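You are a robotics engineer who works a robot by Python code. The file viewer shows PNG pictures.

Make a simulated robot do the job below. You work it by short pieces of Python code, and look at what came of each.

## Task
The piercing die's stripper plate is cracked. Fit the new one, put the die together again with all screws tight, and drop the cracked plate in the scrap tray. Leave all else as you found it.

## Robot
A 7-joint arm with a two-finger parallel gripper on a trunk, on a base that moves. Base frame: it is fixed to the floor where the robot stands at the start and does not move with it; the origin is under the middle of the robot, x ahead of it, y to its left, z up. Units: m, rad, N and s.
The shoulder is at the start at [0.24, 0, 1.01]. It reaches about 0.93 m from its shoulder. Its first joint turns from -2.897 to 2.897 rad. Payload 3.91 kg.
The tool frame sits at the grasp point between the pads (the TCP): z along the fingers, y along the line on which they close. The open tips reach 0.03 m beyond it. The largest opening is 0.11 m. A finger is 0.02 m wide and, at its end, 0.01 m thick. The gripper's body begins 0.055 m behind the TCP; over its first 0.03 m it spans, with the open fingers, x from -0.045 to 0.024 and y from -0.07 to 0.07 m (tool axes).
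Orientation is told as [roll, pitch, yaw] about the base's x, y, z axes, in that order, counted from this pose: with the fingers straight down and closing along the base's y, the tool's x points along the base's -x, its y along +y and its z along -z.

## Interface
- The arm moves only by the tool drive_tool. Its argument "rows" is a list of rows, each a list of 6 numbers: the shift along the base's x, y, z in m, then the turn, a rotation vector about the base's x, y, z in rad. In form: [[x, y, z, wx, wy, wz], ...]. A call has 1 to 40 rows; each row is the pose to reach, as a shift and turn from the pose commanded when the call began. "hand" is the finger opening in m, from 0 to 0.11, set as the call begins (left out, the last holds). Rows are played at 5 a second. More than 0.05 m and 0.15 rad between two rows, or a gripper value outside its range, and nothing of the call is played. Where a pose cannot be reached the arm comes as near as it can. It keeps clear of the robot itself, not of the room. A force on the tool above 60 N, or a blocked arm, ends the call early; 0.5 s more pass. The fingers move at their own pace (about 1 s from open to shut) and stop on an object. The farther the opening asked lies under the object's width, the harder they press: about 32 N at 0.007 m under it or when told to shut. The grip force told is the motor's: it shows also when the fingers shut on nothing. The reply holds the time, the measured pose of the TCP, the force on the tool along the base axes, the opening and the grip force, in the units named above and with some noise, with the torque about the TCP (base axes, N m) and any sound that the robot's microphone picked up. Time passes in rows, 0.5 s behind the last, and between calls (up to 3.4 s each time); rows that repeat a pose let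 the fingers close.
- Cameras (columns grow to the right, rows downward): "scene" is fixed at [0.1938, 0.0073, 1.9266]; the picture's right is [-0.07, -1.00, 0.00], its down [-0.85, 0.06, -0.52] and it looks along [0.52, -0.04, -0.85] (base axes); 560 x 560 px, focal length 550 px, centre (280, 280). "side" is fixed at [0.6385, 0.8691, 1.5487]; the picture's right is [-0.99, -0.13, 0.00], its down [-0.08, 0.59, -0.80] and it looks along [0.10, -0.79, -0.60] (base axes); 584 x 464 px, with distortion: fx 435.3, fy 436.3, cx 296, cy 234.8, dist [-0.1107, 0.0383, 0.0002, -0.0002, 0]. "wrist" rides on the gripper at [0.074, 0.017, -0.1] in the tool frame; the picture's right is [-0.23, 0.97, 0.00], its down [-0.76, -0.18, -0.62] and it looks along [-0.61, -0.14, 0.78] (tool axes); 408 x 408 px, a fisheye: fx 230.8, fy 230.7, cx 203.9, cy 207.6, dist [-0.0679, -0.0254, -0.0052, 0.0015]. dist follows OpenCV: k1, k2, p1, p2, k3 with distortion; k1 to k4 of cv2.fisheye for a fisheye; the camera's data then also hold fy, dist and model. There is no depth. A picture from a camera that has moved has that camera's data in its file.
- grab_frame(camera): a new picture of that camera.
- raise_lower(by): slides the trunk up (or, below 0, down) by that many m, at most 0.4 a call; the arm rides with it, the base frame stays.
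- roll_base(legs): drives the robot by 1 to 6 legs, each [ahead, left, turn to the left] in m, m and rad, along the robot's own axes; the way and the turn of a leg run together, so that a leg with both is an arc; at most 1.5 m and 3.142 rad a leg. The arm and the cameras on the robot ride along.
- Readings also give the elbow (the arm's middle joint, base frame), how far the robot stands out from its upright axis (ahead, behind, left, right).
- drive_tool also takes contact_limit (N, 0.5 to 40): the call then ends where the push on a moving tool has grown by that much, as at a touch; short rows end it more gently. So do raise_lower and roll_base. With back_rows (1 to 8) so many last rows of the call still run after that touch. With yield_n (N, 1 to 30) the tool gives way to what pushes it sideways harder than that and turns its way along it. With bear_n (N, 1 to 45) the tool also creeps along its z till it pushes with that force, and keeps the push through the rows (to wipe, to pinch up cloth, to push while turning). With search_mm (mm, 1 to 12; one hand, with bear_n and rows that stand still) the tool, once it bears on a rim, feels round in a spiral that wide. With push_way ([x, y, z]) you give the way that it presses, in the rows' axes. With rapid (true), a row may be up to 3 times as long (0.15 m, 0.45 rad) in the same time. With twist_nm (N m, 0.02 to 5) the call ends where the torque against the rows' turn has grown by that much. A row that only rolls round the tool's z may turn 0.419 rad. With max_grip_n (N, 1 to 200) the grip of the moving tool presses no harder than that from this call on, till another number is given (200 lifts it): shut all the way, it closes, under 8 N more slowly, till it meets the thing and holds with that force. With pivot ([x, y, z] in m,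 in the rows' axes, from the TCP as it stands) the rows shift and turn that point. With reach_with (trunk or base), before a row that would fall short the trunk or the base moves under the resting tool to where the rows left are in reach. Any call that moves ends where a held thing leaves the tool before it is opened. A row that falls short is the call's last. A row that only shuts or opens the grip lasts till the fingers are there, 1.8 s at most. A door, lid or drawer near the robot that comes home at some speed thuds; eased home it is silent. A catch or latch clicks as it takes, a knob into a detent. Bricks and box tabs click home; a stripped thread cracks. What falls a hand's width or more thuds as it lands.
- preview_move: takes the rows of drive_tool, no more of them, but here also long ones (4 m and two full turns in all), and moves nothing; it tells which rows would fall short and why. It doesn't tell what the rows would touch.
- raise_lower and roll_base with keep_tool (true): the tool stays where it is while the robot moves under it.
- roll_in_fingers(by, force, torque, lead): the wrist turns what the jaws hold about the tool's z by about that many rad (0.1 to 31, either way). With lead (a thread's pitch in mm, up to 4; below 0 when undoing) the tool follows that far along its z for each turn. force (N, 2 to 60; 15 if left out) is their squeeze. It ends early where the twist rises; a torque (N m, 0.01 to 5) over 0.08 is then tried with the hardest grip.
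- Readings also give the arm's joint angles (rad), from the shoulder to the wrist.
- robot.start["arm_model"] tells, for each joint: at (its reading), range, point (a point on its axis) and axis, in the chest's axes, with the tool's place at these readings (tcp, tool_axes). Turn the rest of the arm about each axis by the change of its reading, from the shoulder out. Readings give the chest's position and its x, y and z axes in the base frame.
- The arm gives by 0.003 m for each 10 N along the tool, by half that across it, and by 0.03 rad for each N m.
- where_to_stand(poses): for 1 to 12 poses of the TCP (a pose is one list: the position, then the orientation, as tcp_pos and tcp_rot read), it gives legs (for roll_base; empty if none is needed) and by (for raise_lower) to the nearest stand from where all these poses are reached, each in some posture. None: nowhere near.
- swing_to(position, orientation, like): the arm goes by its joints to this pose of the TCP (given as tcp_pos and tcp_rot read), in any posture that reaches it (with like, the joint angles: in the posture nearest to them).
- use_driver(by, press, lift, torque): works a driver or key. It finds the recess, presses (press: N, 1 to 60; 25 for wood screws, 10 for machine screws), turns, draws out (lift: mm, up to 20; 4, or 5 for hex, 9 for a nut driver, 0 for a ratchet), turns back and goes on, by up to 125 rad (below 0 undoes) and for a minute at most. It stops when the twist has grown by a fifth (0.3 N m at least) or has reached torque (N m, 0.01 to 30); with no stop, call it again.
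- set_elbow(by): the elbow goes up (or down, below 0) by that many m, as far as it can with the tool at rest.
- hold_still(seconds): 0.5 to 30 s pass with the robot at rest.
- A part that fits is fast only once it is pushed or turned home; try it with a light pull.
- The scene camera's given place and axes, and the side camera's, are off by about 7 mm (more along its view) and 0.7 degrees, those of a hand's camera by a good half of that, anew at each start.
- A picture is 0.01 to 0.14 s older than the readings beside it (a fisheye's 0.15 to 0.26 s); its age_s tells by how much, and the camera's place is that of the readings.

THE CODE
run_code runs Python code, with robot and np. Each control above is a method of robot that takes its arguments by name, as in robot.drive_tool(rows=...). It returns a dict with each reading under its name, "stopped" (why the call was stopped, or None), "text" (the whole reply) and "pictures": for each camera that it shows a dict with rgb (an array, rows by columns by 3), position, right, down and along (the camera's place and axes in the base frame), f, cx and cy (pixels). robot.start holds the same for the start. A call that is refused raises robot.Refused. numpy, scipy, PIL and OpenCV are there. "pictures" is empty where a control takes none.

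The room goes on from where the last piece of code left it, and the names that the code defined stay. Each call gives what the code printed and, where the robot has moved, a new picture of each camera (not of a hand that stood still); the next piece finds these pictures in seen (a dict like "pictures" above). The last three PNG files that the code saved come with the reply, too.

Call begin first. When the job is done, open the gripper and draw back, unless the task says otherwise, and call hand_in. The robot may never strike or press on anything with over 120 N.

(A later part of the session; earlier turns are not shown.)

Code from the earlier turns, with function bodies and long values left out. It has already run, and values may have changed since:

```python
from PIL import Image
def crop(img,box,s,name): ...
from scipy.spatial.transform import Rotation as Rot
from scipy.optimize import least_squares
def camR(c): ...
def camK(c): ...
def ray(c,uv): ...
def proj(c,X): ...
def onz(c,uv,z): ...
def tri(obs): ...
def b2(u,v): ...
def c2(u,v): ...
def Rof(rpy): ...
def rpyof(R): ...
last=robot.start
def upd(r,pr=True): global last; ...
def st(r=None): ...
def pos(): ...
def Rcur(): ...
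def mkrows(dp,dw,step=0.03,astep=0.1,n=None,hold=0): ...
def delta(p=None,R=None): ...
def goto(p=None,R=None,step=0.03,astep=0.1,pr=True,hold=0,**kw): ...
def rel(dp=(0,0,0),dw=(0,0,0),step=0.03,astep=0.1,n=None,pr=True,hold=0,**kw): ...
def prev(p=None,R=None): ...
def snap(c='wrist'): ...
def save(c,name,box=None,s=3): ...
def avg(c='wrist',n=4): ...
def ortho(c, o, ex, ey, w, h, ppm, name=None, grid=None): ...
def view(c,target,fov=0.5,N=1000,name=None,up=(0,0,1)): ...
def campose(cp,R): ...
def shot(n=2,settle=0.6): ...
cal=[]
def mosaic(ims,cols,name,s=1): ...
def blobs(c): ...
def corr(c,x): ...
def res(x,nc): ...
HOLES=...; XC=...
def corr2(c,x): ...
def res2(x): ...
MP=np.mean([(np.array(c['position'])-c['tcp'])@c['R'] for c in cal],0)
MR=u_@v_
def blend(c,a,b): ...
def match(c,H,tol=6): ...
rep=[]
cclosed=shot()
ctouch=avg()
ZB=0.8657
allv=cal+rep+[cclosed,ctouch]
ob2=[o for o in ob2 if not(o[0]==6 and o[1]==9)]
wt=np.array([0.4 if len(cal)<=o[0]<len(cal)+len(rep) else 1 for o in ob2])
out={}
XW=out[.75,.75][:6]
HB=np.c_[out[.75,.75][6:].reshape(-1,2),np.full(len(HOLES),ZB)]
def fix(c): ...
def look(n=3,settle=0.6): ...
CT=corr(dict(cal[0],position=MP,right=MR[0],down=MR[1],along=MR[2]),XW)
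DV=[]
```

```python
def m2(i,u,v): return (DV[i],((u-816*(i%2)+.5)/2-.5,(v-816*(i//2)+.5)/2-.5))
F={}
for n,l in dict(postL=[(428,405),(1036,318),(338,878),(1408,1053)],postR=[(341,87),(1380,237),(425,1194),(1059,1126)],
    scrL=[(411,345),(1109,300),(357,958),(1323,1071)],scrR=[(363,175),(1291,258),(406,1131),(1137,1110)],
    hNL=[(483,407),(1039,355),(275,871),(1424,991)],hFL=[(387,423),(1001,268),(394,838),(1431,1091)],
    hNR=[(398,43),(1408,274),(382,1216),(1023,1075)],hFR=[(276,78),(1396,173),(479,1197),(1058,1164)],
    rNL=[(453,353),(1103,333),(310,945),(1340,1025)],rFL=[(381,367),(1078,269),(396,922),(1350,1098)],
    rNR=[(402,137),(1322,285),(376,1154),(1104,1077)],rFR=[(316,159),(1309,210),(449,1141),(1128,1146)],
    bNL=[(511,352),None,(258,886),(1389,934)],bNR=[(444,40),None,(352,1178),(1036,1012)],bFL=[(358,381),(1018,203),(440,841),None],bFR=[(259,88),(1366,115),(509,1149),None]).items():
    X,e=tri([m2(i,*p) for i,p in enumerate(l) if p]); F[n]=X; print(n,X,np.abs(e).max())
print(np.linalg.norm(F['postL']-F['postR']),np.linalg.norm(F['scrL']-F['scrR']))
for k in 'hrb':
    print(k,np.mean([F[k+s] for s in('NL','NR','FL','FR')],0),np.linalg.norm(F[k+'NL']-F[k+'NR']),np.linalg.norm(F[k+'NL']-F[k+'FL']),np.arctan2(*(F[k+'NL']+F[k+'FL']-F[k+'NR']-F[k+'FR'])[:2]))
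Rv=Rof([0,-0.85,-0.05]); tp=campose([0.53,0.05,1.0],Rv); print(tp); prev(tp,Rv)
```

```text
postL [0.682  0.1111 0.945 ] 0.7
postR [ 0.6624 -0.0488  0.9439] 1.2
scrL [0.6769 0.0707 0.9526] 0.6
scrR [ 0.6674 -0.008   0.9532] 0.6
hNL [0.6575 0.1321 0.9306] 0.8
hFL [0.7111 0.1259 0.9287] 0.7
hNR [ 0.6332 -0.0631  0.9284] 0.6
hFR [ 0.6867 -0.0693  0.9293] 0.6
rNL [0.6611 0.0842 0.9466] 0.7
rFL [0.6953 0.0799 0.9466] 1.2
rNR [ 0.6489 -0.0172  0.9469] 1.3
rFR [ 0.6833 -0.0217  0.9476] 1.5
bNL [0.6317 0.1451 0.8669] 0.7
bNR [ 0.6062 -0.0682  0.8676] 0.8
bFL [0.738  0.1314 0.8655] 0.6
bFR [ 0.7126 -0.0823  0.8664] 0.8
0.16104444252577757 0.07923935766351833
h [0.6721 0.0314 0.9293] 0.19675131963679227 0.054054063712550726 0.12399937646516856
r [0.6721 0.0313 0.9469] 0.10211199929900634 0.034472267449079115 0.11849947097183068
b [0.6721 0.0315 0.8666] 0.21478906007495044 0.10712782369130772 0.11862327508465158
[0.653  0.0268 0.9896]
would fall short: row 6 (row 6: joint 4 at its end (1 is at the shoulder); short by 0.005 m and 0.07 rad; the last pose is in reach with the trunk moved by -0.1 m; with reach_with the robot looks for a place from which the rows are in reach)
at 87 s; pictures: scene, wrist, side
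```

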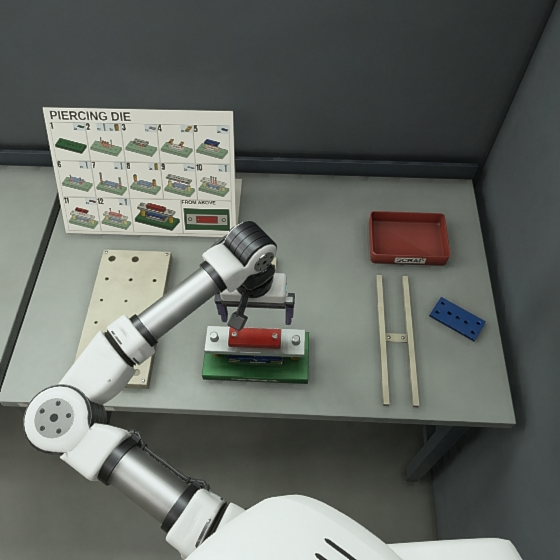

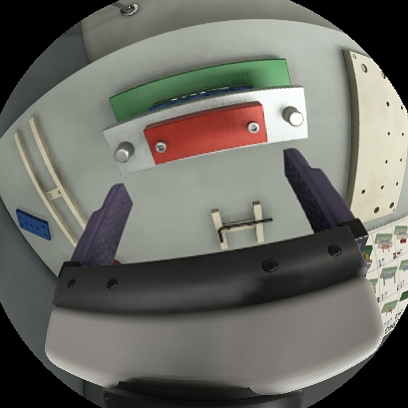

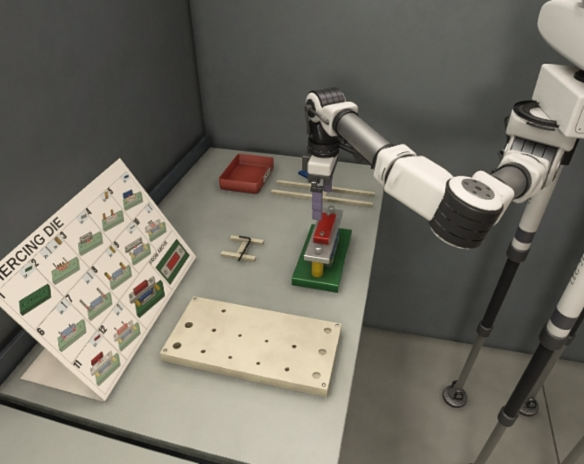

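```python
DC=np.array([0.6721,0.0313,0]); DY=-0.1200
EU=np.array([np.cos(DY),np.sin(DY),0]); EV=np.array([-np.sin(DY),np.cos(DY),0]); EZ=np.array([0,0,1.])
def dp_(u,v,z): return DC+u*EU+v*EV+z*EZ
def dl(X): X=np.array(X); return np.stack([(X-DC)@EU,(X-DC)@EV,X[...,2]],-1)
goto([0.72,0.03,1.04],[0,0,1.5],astep=0.14,pr=False)
goto([0.76,0.02,1.03],[0,0,3.02],astep=0.14,pr=False)
Rv=Rof([0,-0.6,3.02]); tp=dp_(0.075,0,0.965); 
r=prev(tp,Rv)
if 'every row' in r['text']:
    goto(tp,Rv); cfar=look(4); print(cfar['position']); view(cfar,dp_(0,0,0.9),1.1,1300,'a.png')
```

```text
every row is in reach
t 94.3 pos [0.7471, 0.0222, 0.9656] rot [-0.002, -0.6, 3.021] F [-0.9, -0.4, 0.1] T [0.01, 0.0, 0.0] w 0.1098 g 0.0 stop: None
   >> joints allow a turn about the tool's z of: [3.491, -2.793]
[ 0.8637 -0.0114  1.0069]
at 95 s; pictures: scene, wrist, side, a.png
```

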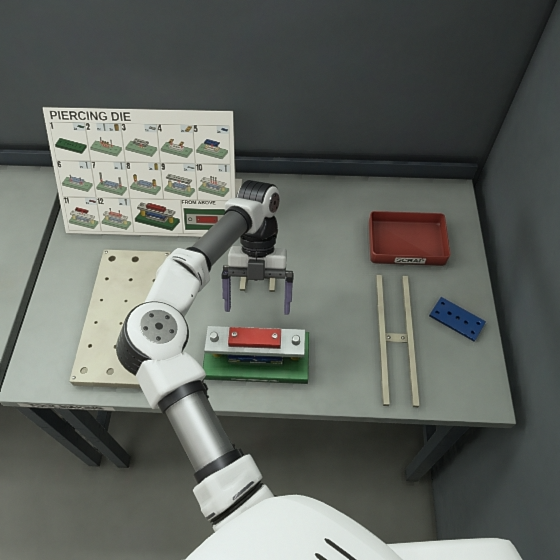

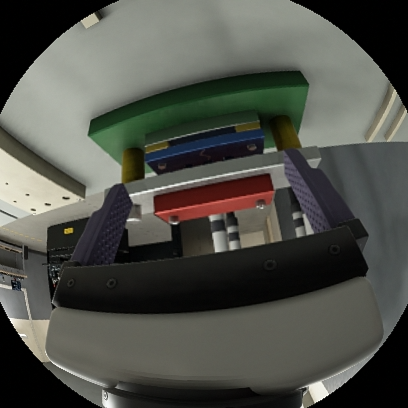

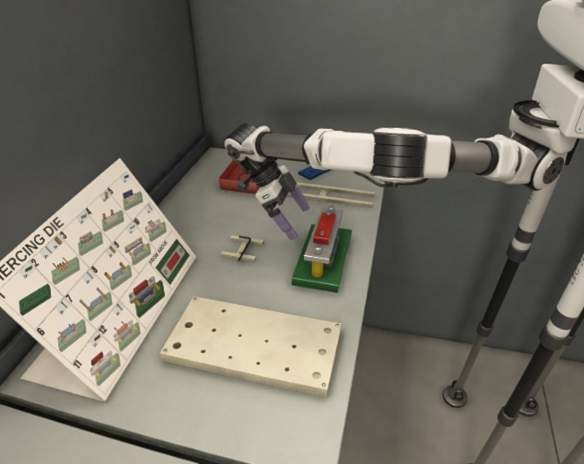

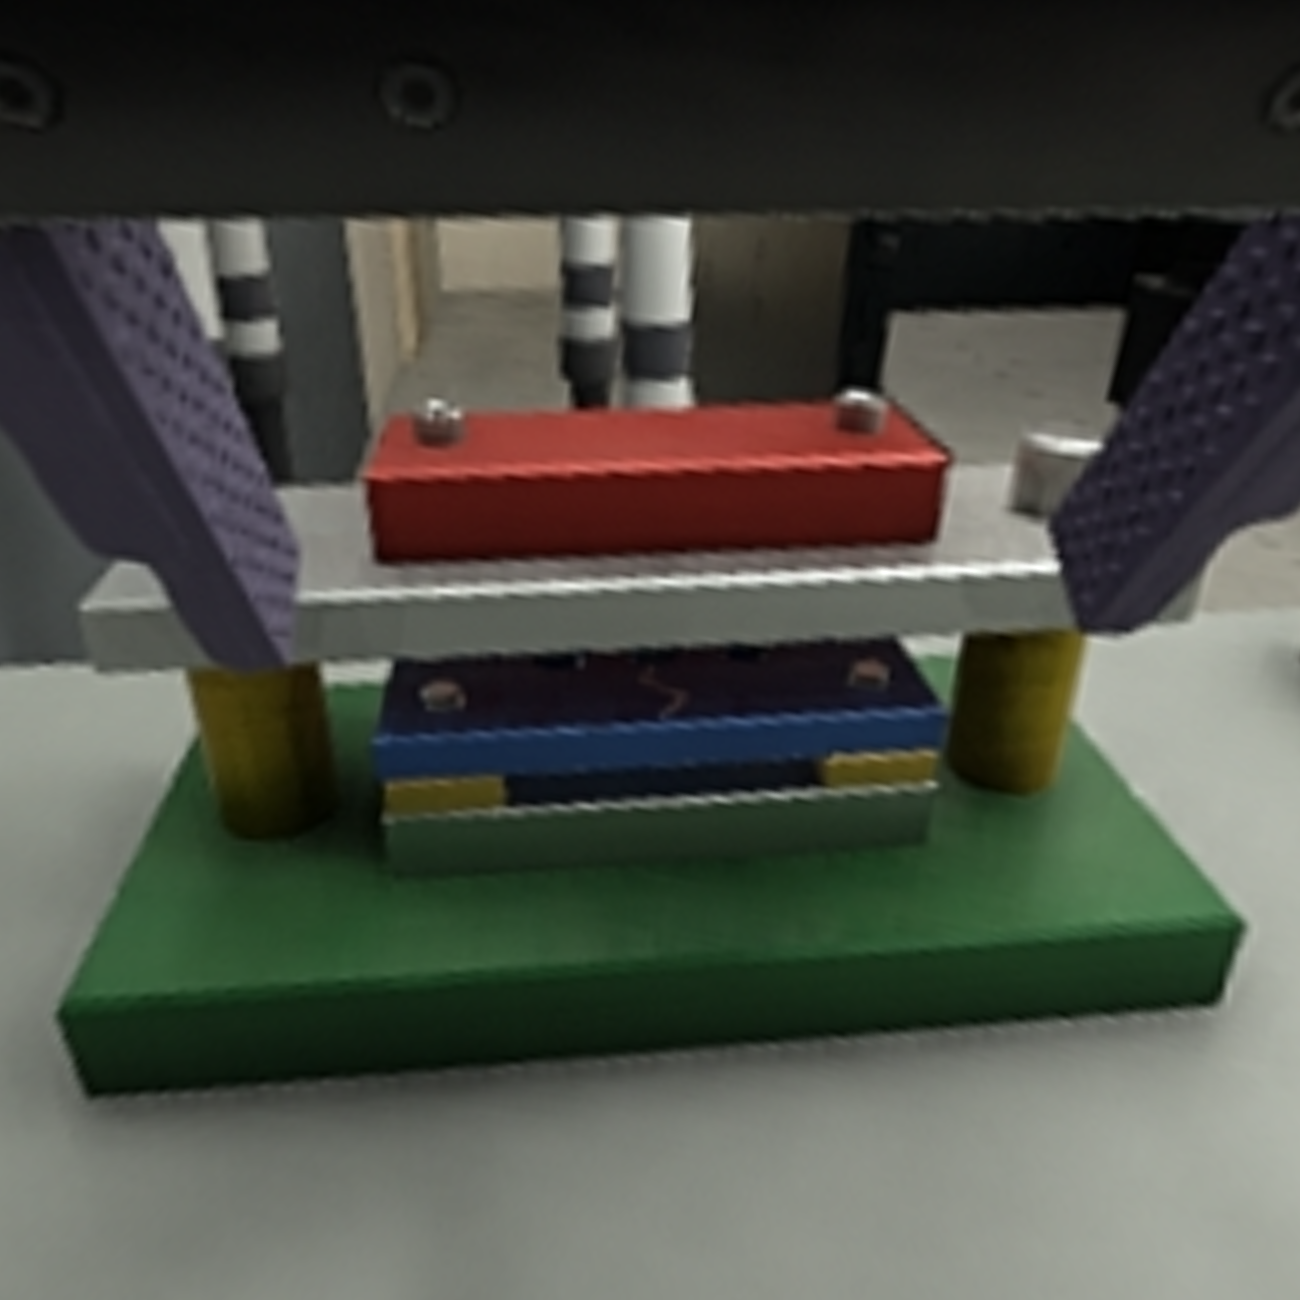

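```python
from PIL import ImageDraw
def gortho(c,o,ex,ey,w,h,ppm,name=None,lab=(0,0),sg=(1,1),stepmm=10,gain=1,lines=False):
    im=ortho(c,o,ex,ey,w,h,ppm)
    if gain!=1: im=np.clip(255*(im/255.)**(1/gain),0,255).astype(np.uint8)
    I=Image.fromarray(im); d=ImageDraw.Draw(I); W,H=I.size; s=stepmm/1000
    xs=[k*s for k in range(int(np.ceil((lab[0]-w/2)/s)),int(np.floor((lab[0]+w/2)/s))+1)]
    ys=[k*s for k in range(int(np.ceil((lab[1]-h/2)/s)),int(np.floor((lab[1]+h/2)/s))+1)]
    for a in xs:
        x=W/2+sg[0]*(a-lab[0])*ppm-.5; d.line([x,0,x,10],fill=(255,255,0)); d.text((x+2,10),'%d'%round(a*1000),fill=(255,0,255))
    for b in ys:
        y=H/2+sg[1]*(b-lab[1])*ppm-.5; d.line([0,y,10,y],fill=(255,255,0)); d.text((12,y-5),'%d'%round(b*1000),fill=(255,0,255))
    for a in xs:
        for b in ys:
            x=W/2+sg[0]*(a-lab[0])*ppm-.5; y=H/2+sg[1]*(b-lab[1])*ppm-.5
            d.line([x-2,y,x+2,y],fill=(255,0,255)); d.line([x,y-2,x,y+2],fill=(255,0,255))
    if name: I.save(name)
    return np.array(I)
gortho(cfar,dp_(0.027,0,0.9),EV,-EZ,0.24,0.13,6000,'a.png',lab=(0,0.9),sg=(1,-1),gain=1.5)
goto([0.80,0.02,1.02],[0,0,3.02],pr=False)
KV=[]
for p,r in [([0.86,0.02,0.93],[0,0,3.02]),([0.88,0.03,0.93],[0,0,1.5]),([0.885,0.02,0.93],[0,0,0.0])]:
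    goto(p,r,astep=0.14,pr=False); KV.append(look()); print(last['tcp_pos'],last['tcp_rot'],last['joint angles'],last['elbow'])
mosaic(KV,2,'b.png',2)
```

```text
[0.8614, 0.0199, 0.9309] [-0.005, 0.002, 3.018] [-0.644, 1.754, 1.826, 1.269, 1.319, 1.388, -0.454] [0.5454, 0.1859, 1.1885]
[0.8801, 0.0308, 0.929] [0.008, 0.001, 1.503] [-0.614, 1.684, 1.749, 1.154, 1.391, 1.461, 1.119] [0.557, 0.1762, 1.1666]
[0.8842, 0.0198, 0.9302] [0.001, -0.004, 0.0] [-0.595, 1.651, 1.695, 1.138, 1.447, 1.489, 2.608] [0.5565, 0.1725, 1.161]
at 105 s; pictures: scene, wrist, side, a.png, b.png
```

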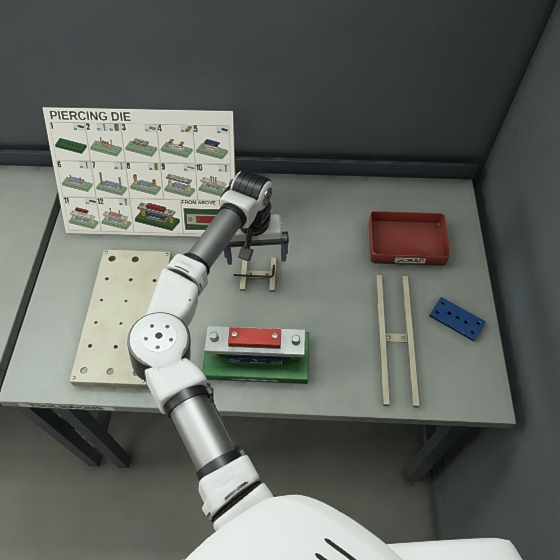

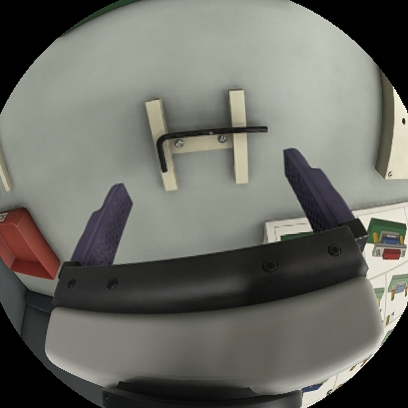

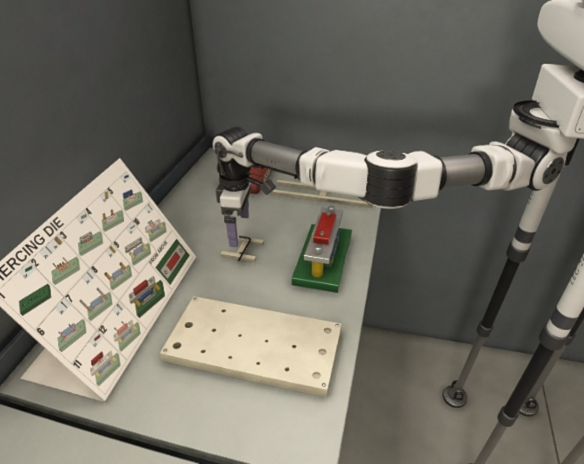

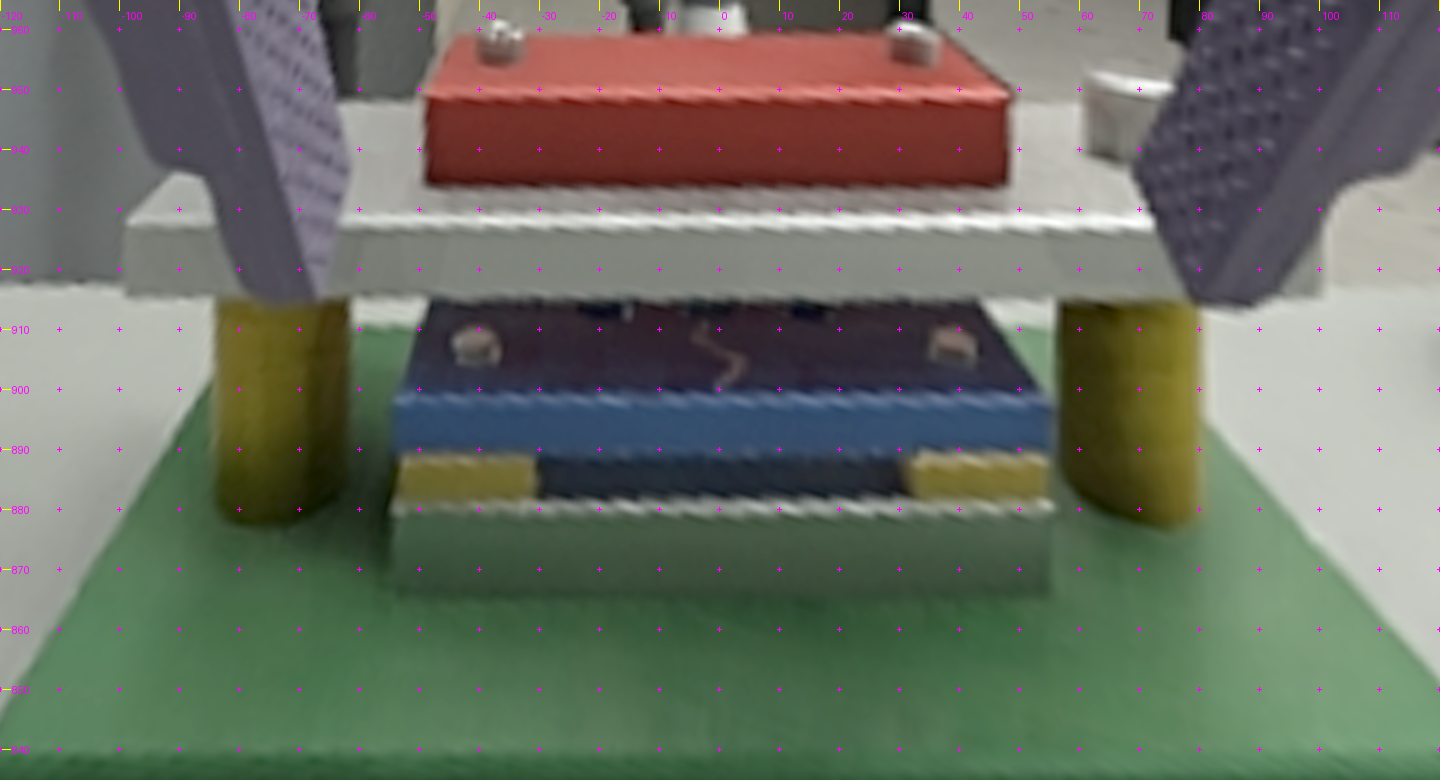

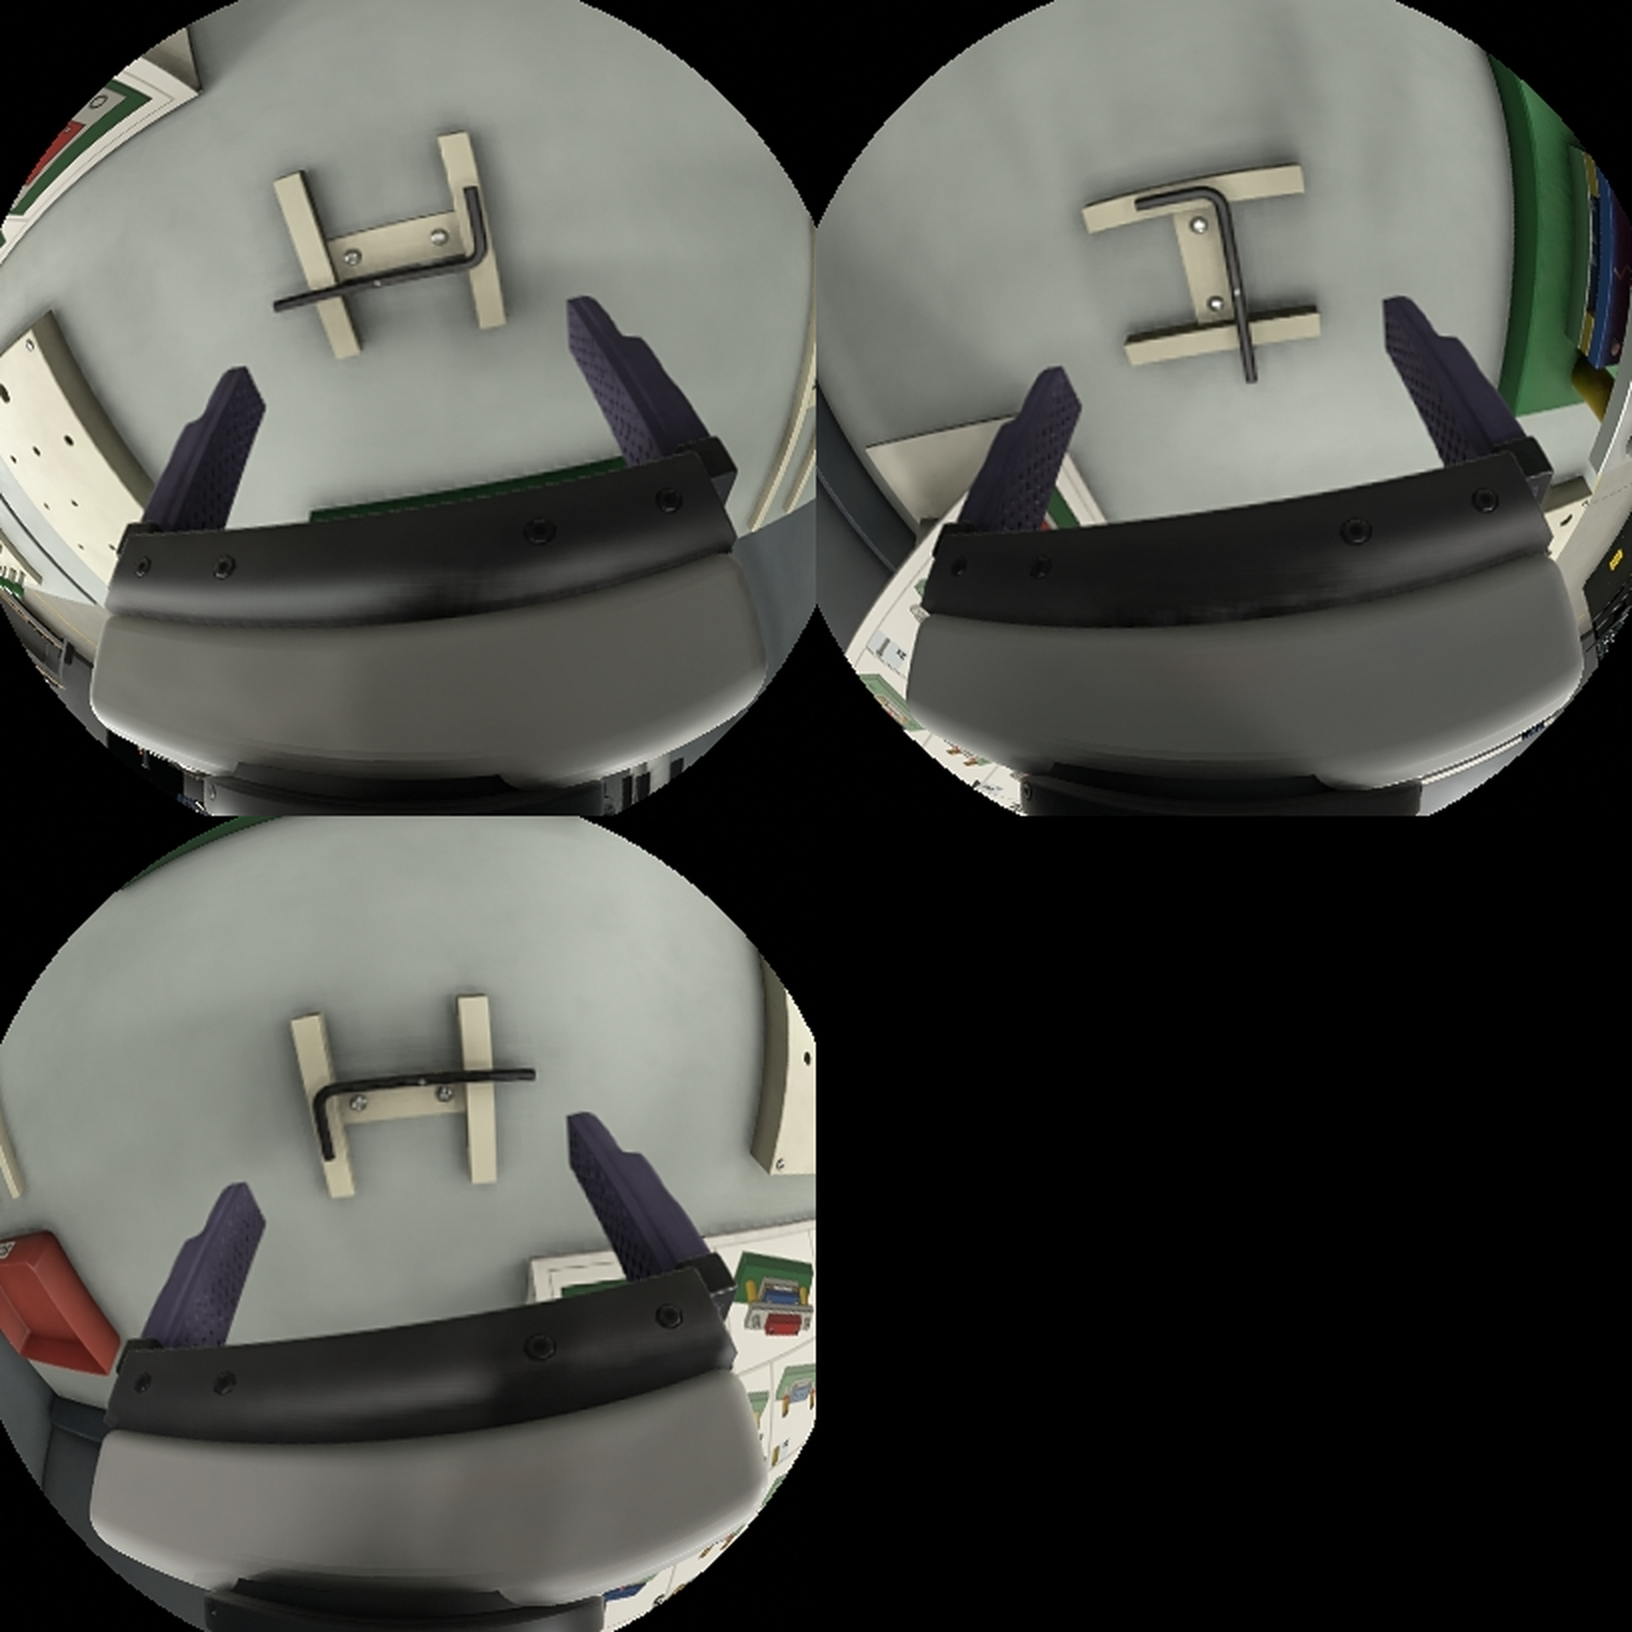

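```python
def mm(V,i,u,v): return (V[i],((u-816*(i%2)+.5)/2-.5,(v-816*(i//2)+.5)/2-.5))
for n,l in dict(tipL=[(274,306),(1252,381),(535,1074)],tipS=[(471,187),(1135,204),(329,1161)],dot=[(377,284),(1237,292),(422,1082)],
   s1=[(351,257),(1216,303),(445,1094)],s2=[(439,237),(1199,225),(359,1103)],
   r1=[(274,179),(1133,364),(496,1182)],r2=[(359,354),(1318,312),(459,997)],r3=[(466,131),(1083,210),(331,1198)],r4=[(505,324),(1302,167),(291,1020)]).items():
    X,e=tri([mm(KV,i,*p) for i,p in enumerate(l) if p]); F['k'+n]=X; print(n,X,np.abs(e).max())
EX=np.array([1.,0,0]);EY=np.array([0,1.,0])
ims=[gortho(c,[0.88,0.025,0.858],-EY,-EX,0.12,0.1,6500,lab=(0.025,0.88),sg=(-1,-1)) for c in KV]
mosaic(ims,2,'a.png')
goto([0.85,-0.1,1.0],[0,0,0],pr=False)
RV=[]
for p,r in [([0.76,-0.3,0.97],[0,0,0.0]),([0.72,-0.33,0.95],[0,0,1.5]),([0.73,-0.36,0.97],[0,0,3.0])]:
    goto(p,r,astep=0.14,pr=False); RV.append(look()); print(last['tcp_pos'],last['tcp_rot'],last['joint angles'],last['elbow'])
mosaic(RV,2,'b.png',2)
```

```text
tipL [0.8786 0.0767 0.8516] 0.4
tipS [ 0.8988 -0.0195  0.854 ] 0.8
dot [0.872  0.0295 0.8554] 0.6
s1 [0.8839 0.0373 0.8433] 0.3
s2 [ 0.8793 -0.0003  0.8437] 0.6
r1 [0.9308 0.0524 0.8481] 0.7
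r2 [0.8407 0.0516 0.8493] 1.0
r3 [ 0.9211 -0.0259  0.8499] 0.7
r4 [ 0.8327 -0.0153  0.8501] 0.8
[0.761, -0.3001, 0.9719] [-0.005, 0.003, -0.001] [-0.161, 1.728, 1.655, 1.365, 1.393, 1.52, 1.95] [0.5994, 0.0237, 1.1869]
[0.7204, -0.33, 0.9479] [0.005, 0.002, 1.499] [-0.119, 1.768, 1.745, 1.461, 1.347, 1.419, 0.333] [0.5946, 0.0054, 1.2006]
[0.7307, -0.3594, 0.9719] [-0.001, -0.002, 3.002] [-0.007, 1.855, 1.833, 1.33, 1.225, 1.396, -1.115] [0.5883, -0.032, 1.2273]
at 116 s; pictures: scene, wrist, side, a.png, b.png
```

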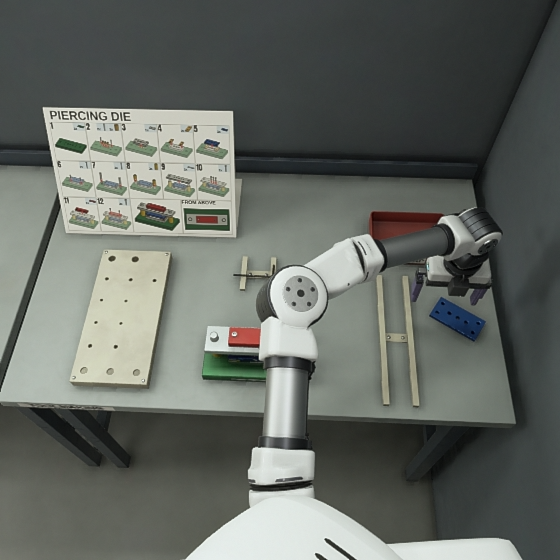

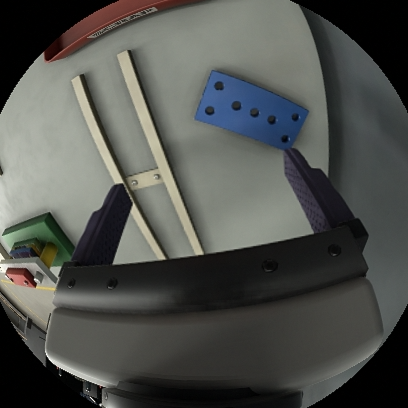

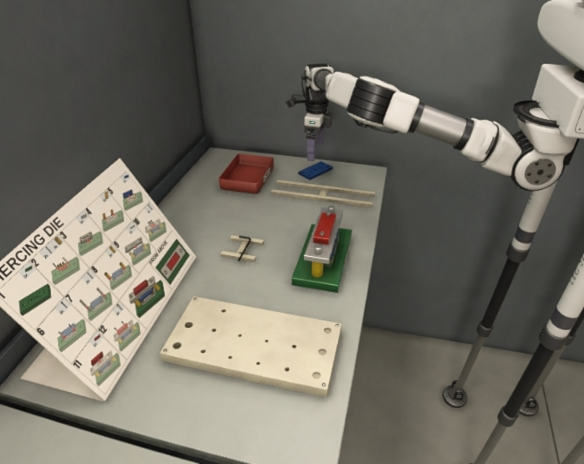

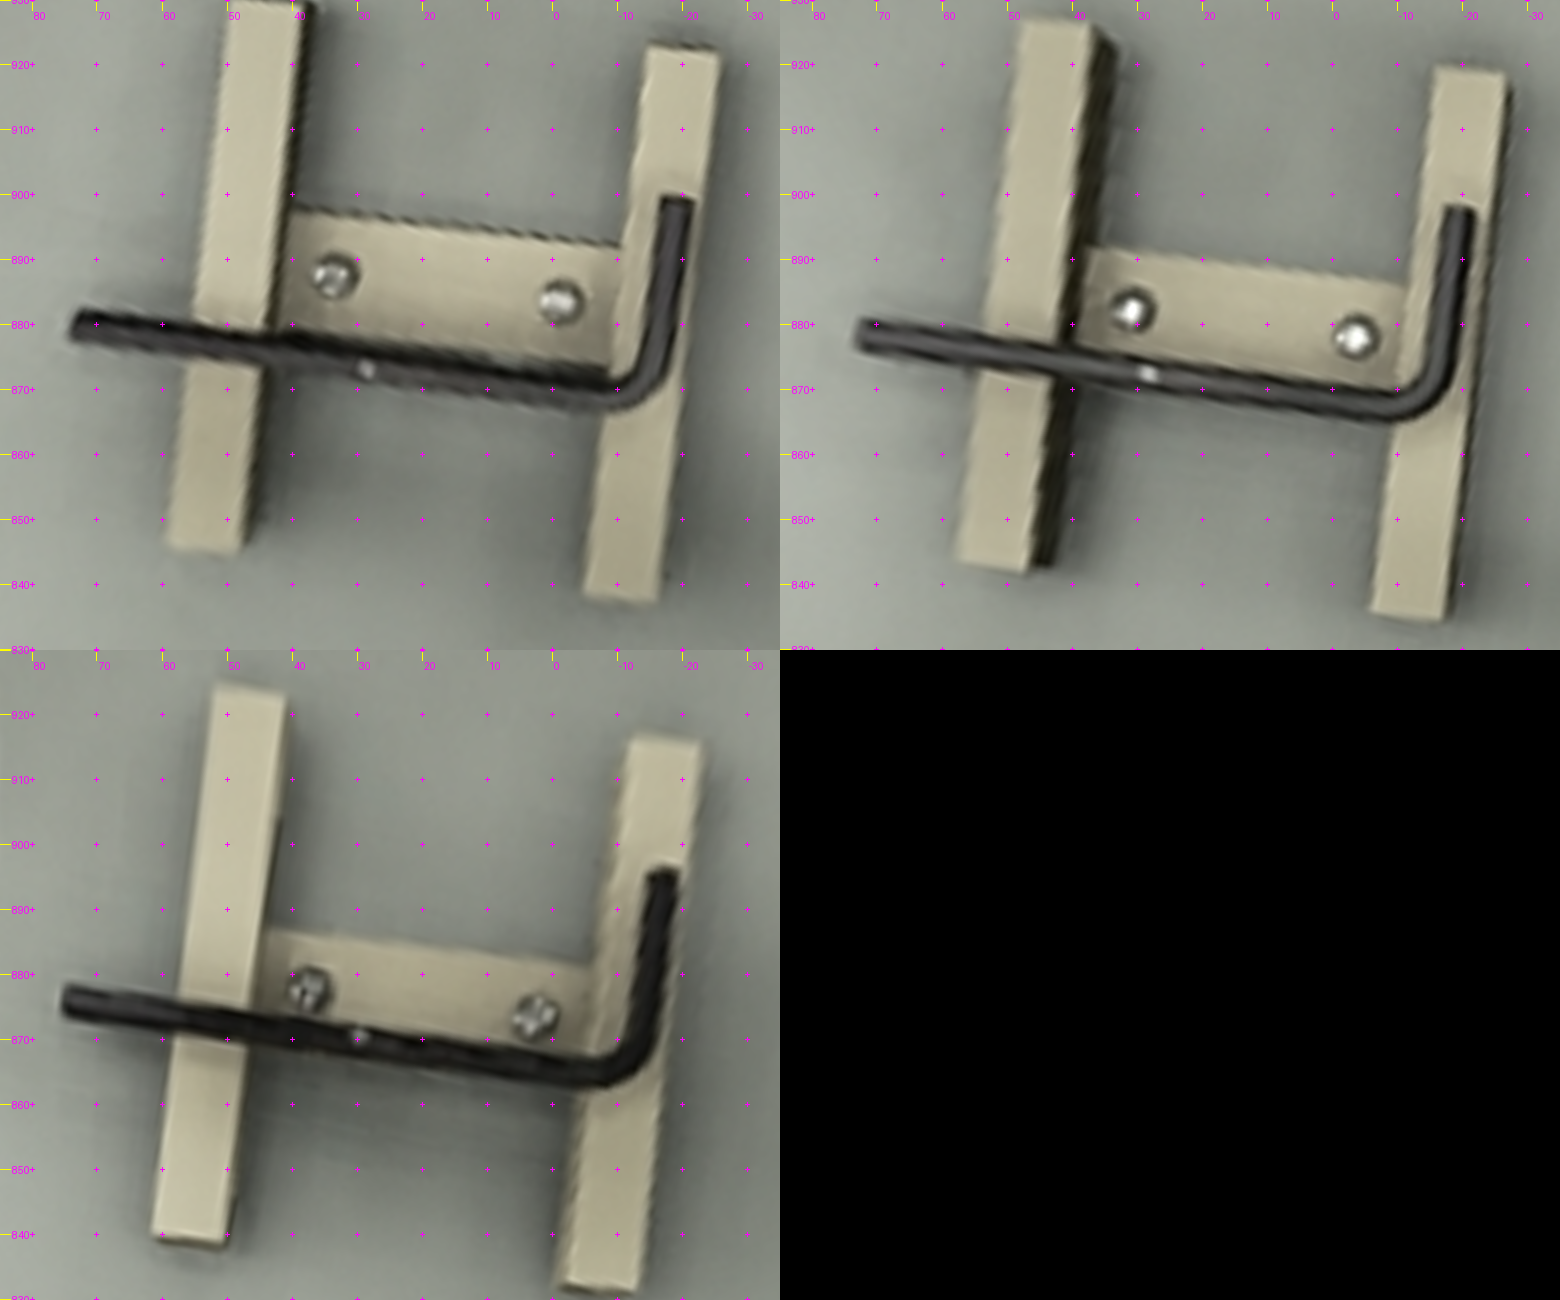

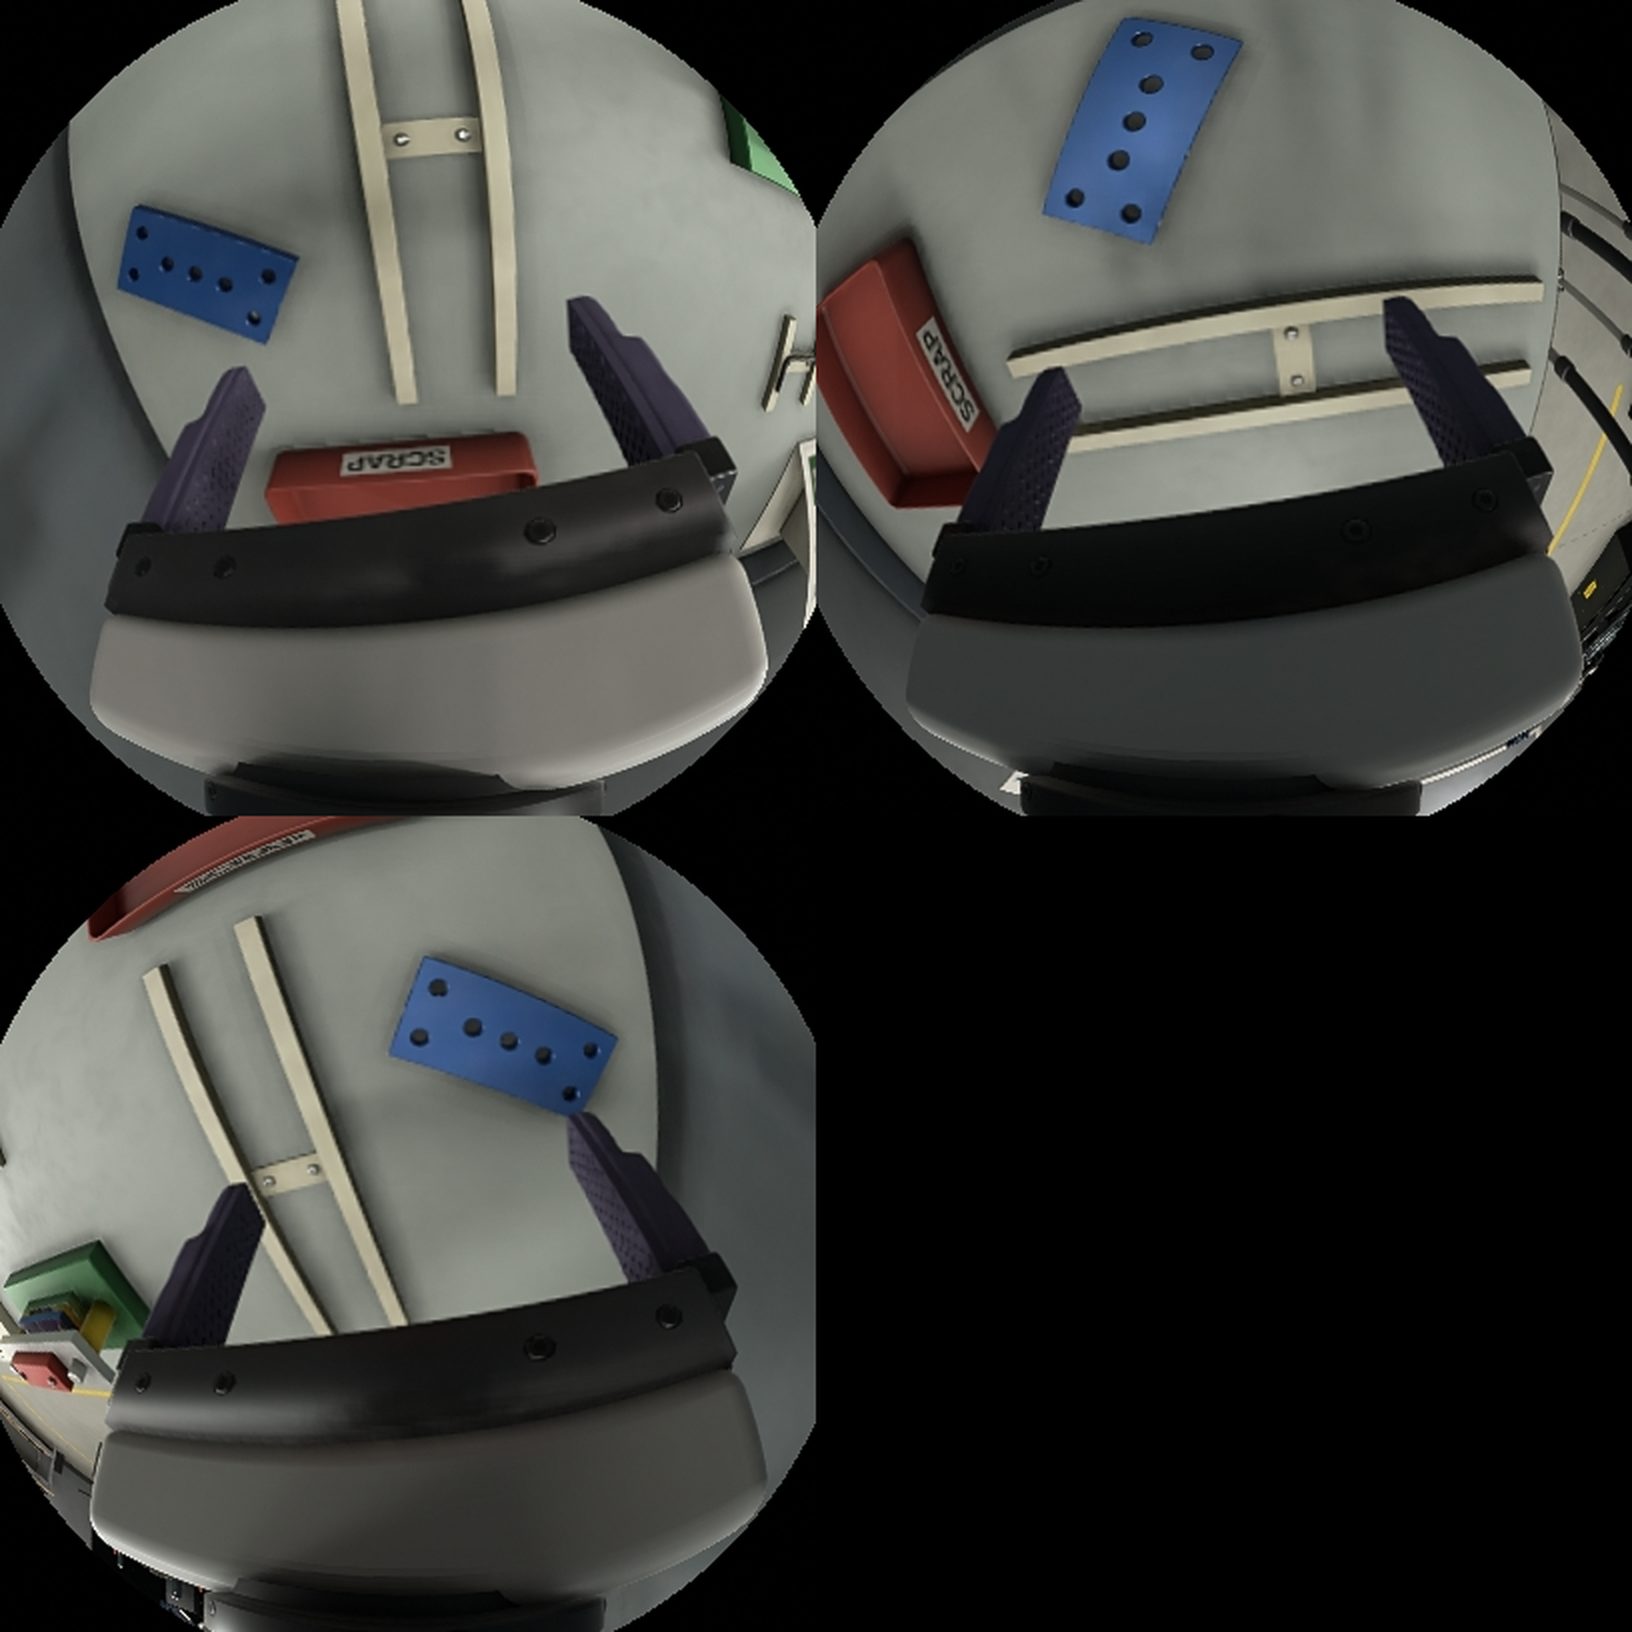

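```python
for n,l in dict(a=[(254,317),(1074,198),(438,988)],b=[(268,276),(1131,213),(419,1038)],c=[(133,274),(1141,39),(591,1051)],d=[(142,233),(1202,52),(570,1094)],
   p1=[(225,285),(1119,160),(473,1027)],p2=[(195,274),(1134,121),(509,1042)],p3=[(167,264),(1152,84),(543,1056)],
   c1=[(266,345),(1043,213),(424,955)],c2=[(299,259),(1153,245),(389,1054)],c3=[(118,287),(1125,18),(618,1038)],c4=[(135,208),(1243,42),None],
   s1=[(402,140),(1291,333),(314,1170)],s2=[(463,135),(1298,380),(268,1182)],r1=[(398,404),(1008,361),(252,915)],r2=[(417,403),(1013,378),(234,927)],r3=[(498,395),None,(157,965)],r4=[(516,394),None,(143,977)]).items():
    X,e=tri([mm(RV,i,*p) for i,p in enumerate(l) if p]); F['n'+n]=X; print(n,X,np.abs(e).max())
NC=np.mean([F['n'+k] for k in 'abcd'],0); d=F['na']+F['nb']-F['nc']-F['nd']; NYAW=np.arctan2(-d[0],d[1]); print(NC,NYAW)
NU=np.array([np.cos(NYAW),np.sin(NYAW),0]);NV=np.array([-np.sin(NYAW),np.cos(NYAW),0])
ims=[gortho(c,NC,-NV,-NU,0.13,0.075,7000,sg=(-1,-1),gain=1.4) for c in RV]
mosaic(ims,1,'a.png')
print(onz(RV[1],mm(RV,1,1543,283)[1],0.85),onz(RV[1],mm(RV,1,1530,384)[1],0.85))
```

```text
a [ 0.77   -0.3911  0.8487] 0.4
b [ 0.7484 -0.3734  0.8495] 0.7
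c [ 0.7156 -0.4567  0.8506] 0.2
d [ 0.6942 -0.439   0.8504] 0.4
p1 [ 0.7449 -0.4     0.8492] 0.6
p2 [ 0.732 -0.415  0.85 ] 0.7
p3 [ 0.7193 -0.4301  0.85  ] 0.5
c1 [ 0.7885 -0.3911  0.848 ] 0.7
c2 [ 0.7451 -0.355   0.8464] 0.5
c3 [ 0.7186 -0.4748  0.8482] 0.7
c4 [ 0.6767 -0.4401  0.8465] 1.0
s1 [ 0.6963 -0.2877  0.8436] 0.9
s2 [ 0.6997 -0.2576  0.8433] 1.2
r1 [ 0.8469 -0.3257  0.8501] 1.0
r2 [ 0.8468 -0.3152  0.8527] 0.9
r3 [ 0.8545 -0.2659  0.8506] 0.0
r4 [ 0.8539 -0.2555  0.8529] 0.5
[ 0.732  -0.415   0.8498] -0.6914531490104181
[ 0.5402 -0.2896  0.85  ] [ 0.5465 -0.2172  0.85  ]
at 116 s; pictures: a.png
```

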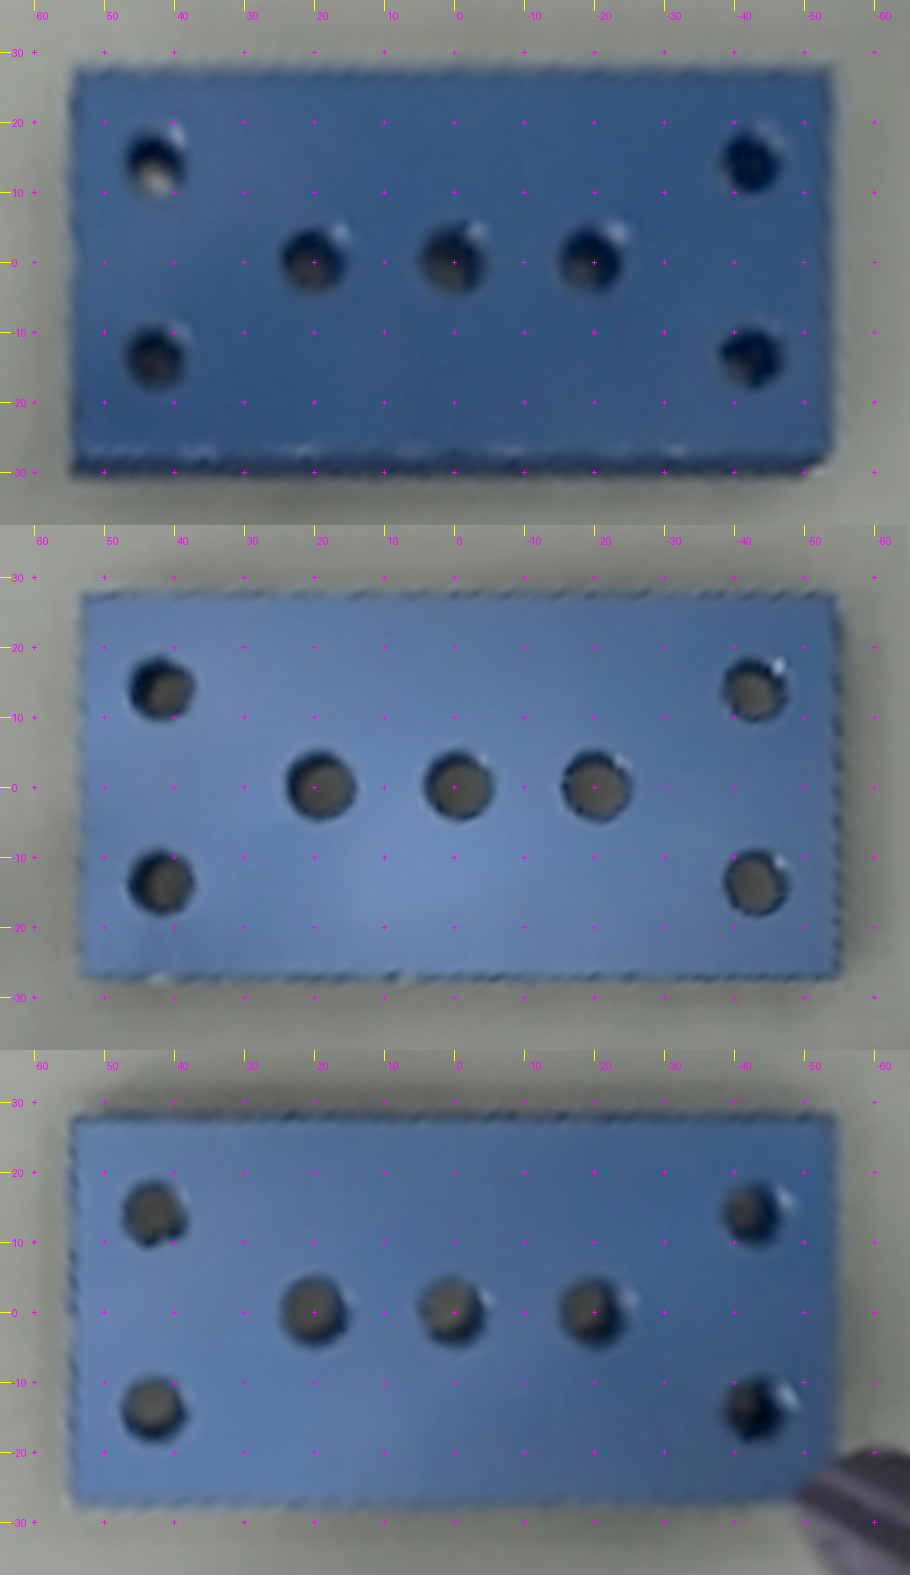

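```python
import time
def est(r=None):
    r=r or last
    p=np.array(r['tcp_pos'],float)
    c=r.get('pictures',{}).get('wrist')
    if c is not None: p=0.7*p+0.3*(np.array(c['position'])-Rof(r['tcp_rot'])@MP)
    return p
def fine(p,R,tol=0.0006,atol=0.003,n=3,pr=True):
    R=Rof(R) if np.shape(R)==(3,) else R
    for i in range(n):
        c=look(1,0.5); dp=np.array(p)-c['tcp']; dw=Rot.from_matrix(R@Rcur().T).as_rotvec()
        if np.linalg.norm(dp)<tol and np.linalg.norm(dw)<atol: break
        rel(dp*0.8,dw*0.9,pr=False)
    if pr: print('fine err',dp*1000,dw)
YG=DY+np.pi/2
goto([0.72,-0.25,1.04],[0,0,YG],astep=0.14,pr=False)
goto(dp_(0,0,1.01),[0,0,YG],hand=0.075,pr=False)
fine(dp_(0,0,1.0),[0,0,YG])
goto(dp_(0,0,0.941),[0,0,YG],step=0.01,contact_limit=8)
fine(dp_(0,0,0.941),[0,0,YG])
cg0=look(); st()
gortho(cg0,dp_(0,0,0.9285),-EV,-EU,0.24,0.11,6000,'a.png',sg=(-1,-1))
```

```text
fine err [ 0.5635 -1.131  -0.0879] [ 0.0063  0.0023 -0.0002]
t 127.3 pos [0.6705, 0.0314, 0.9409] rot [0.007, -0.001, 1.45] F [0.2, 0.1, -0.6] T [0.03, -0.02, 0.0] w 0.0749 g 0.1 stop: None
   >> joints allow a turn about the tool's z of: [2.269, -3.84]
fine err [-0.038  -0.3876 -0.3266] [ 0.0083  0.002  -0.0012]
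t 130.9 pos [0.6729, 0.0312, 0.94] rot [-0.003, -0.002, 1.45] F [0.0, -0.7, 0.4] T [0.03, 0.02, -0.01] w 0.0749 g 0.0 stop: None
   >> mean force: [-0.05, 0.07, 0.17]
at 131 s; pictures: scene, wrist, side, a.png
```

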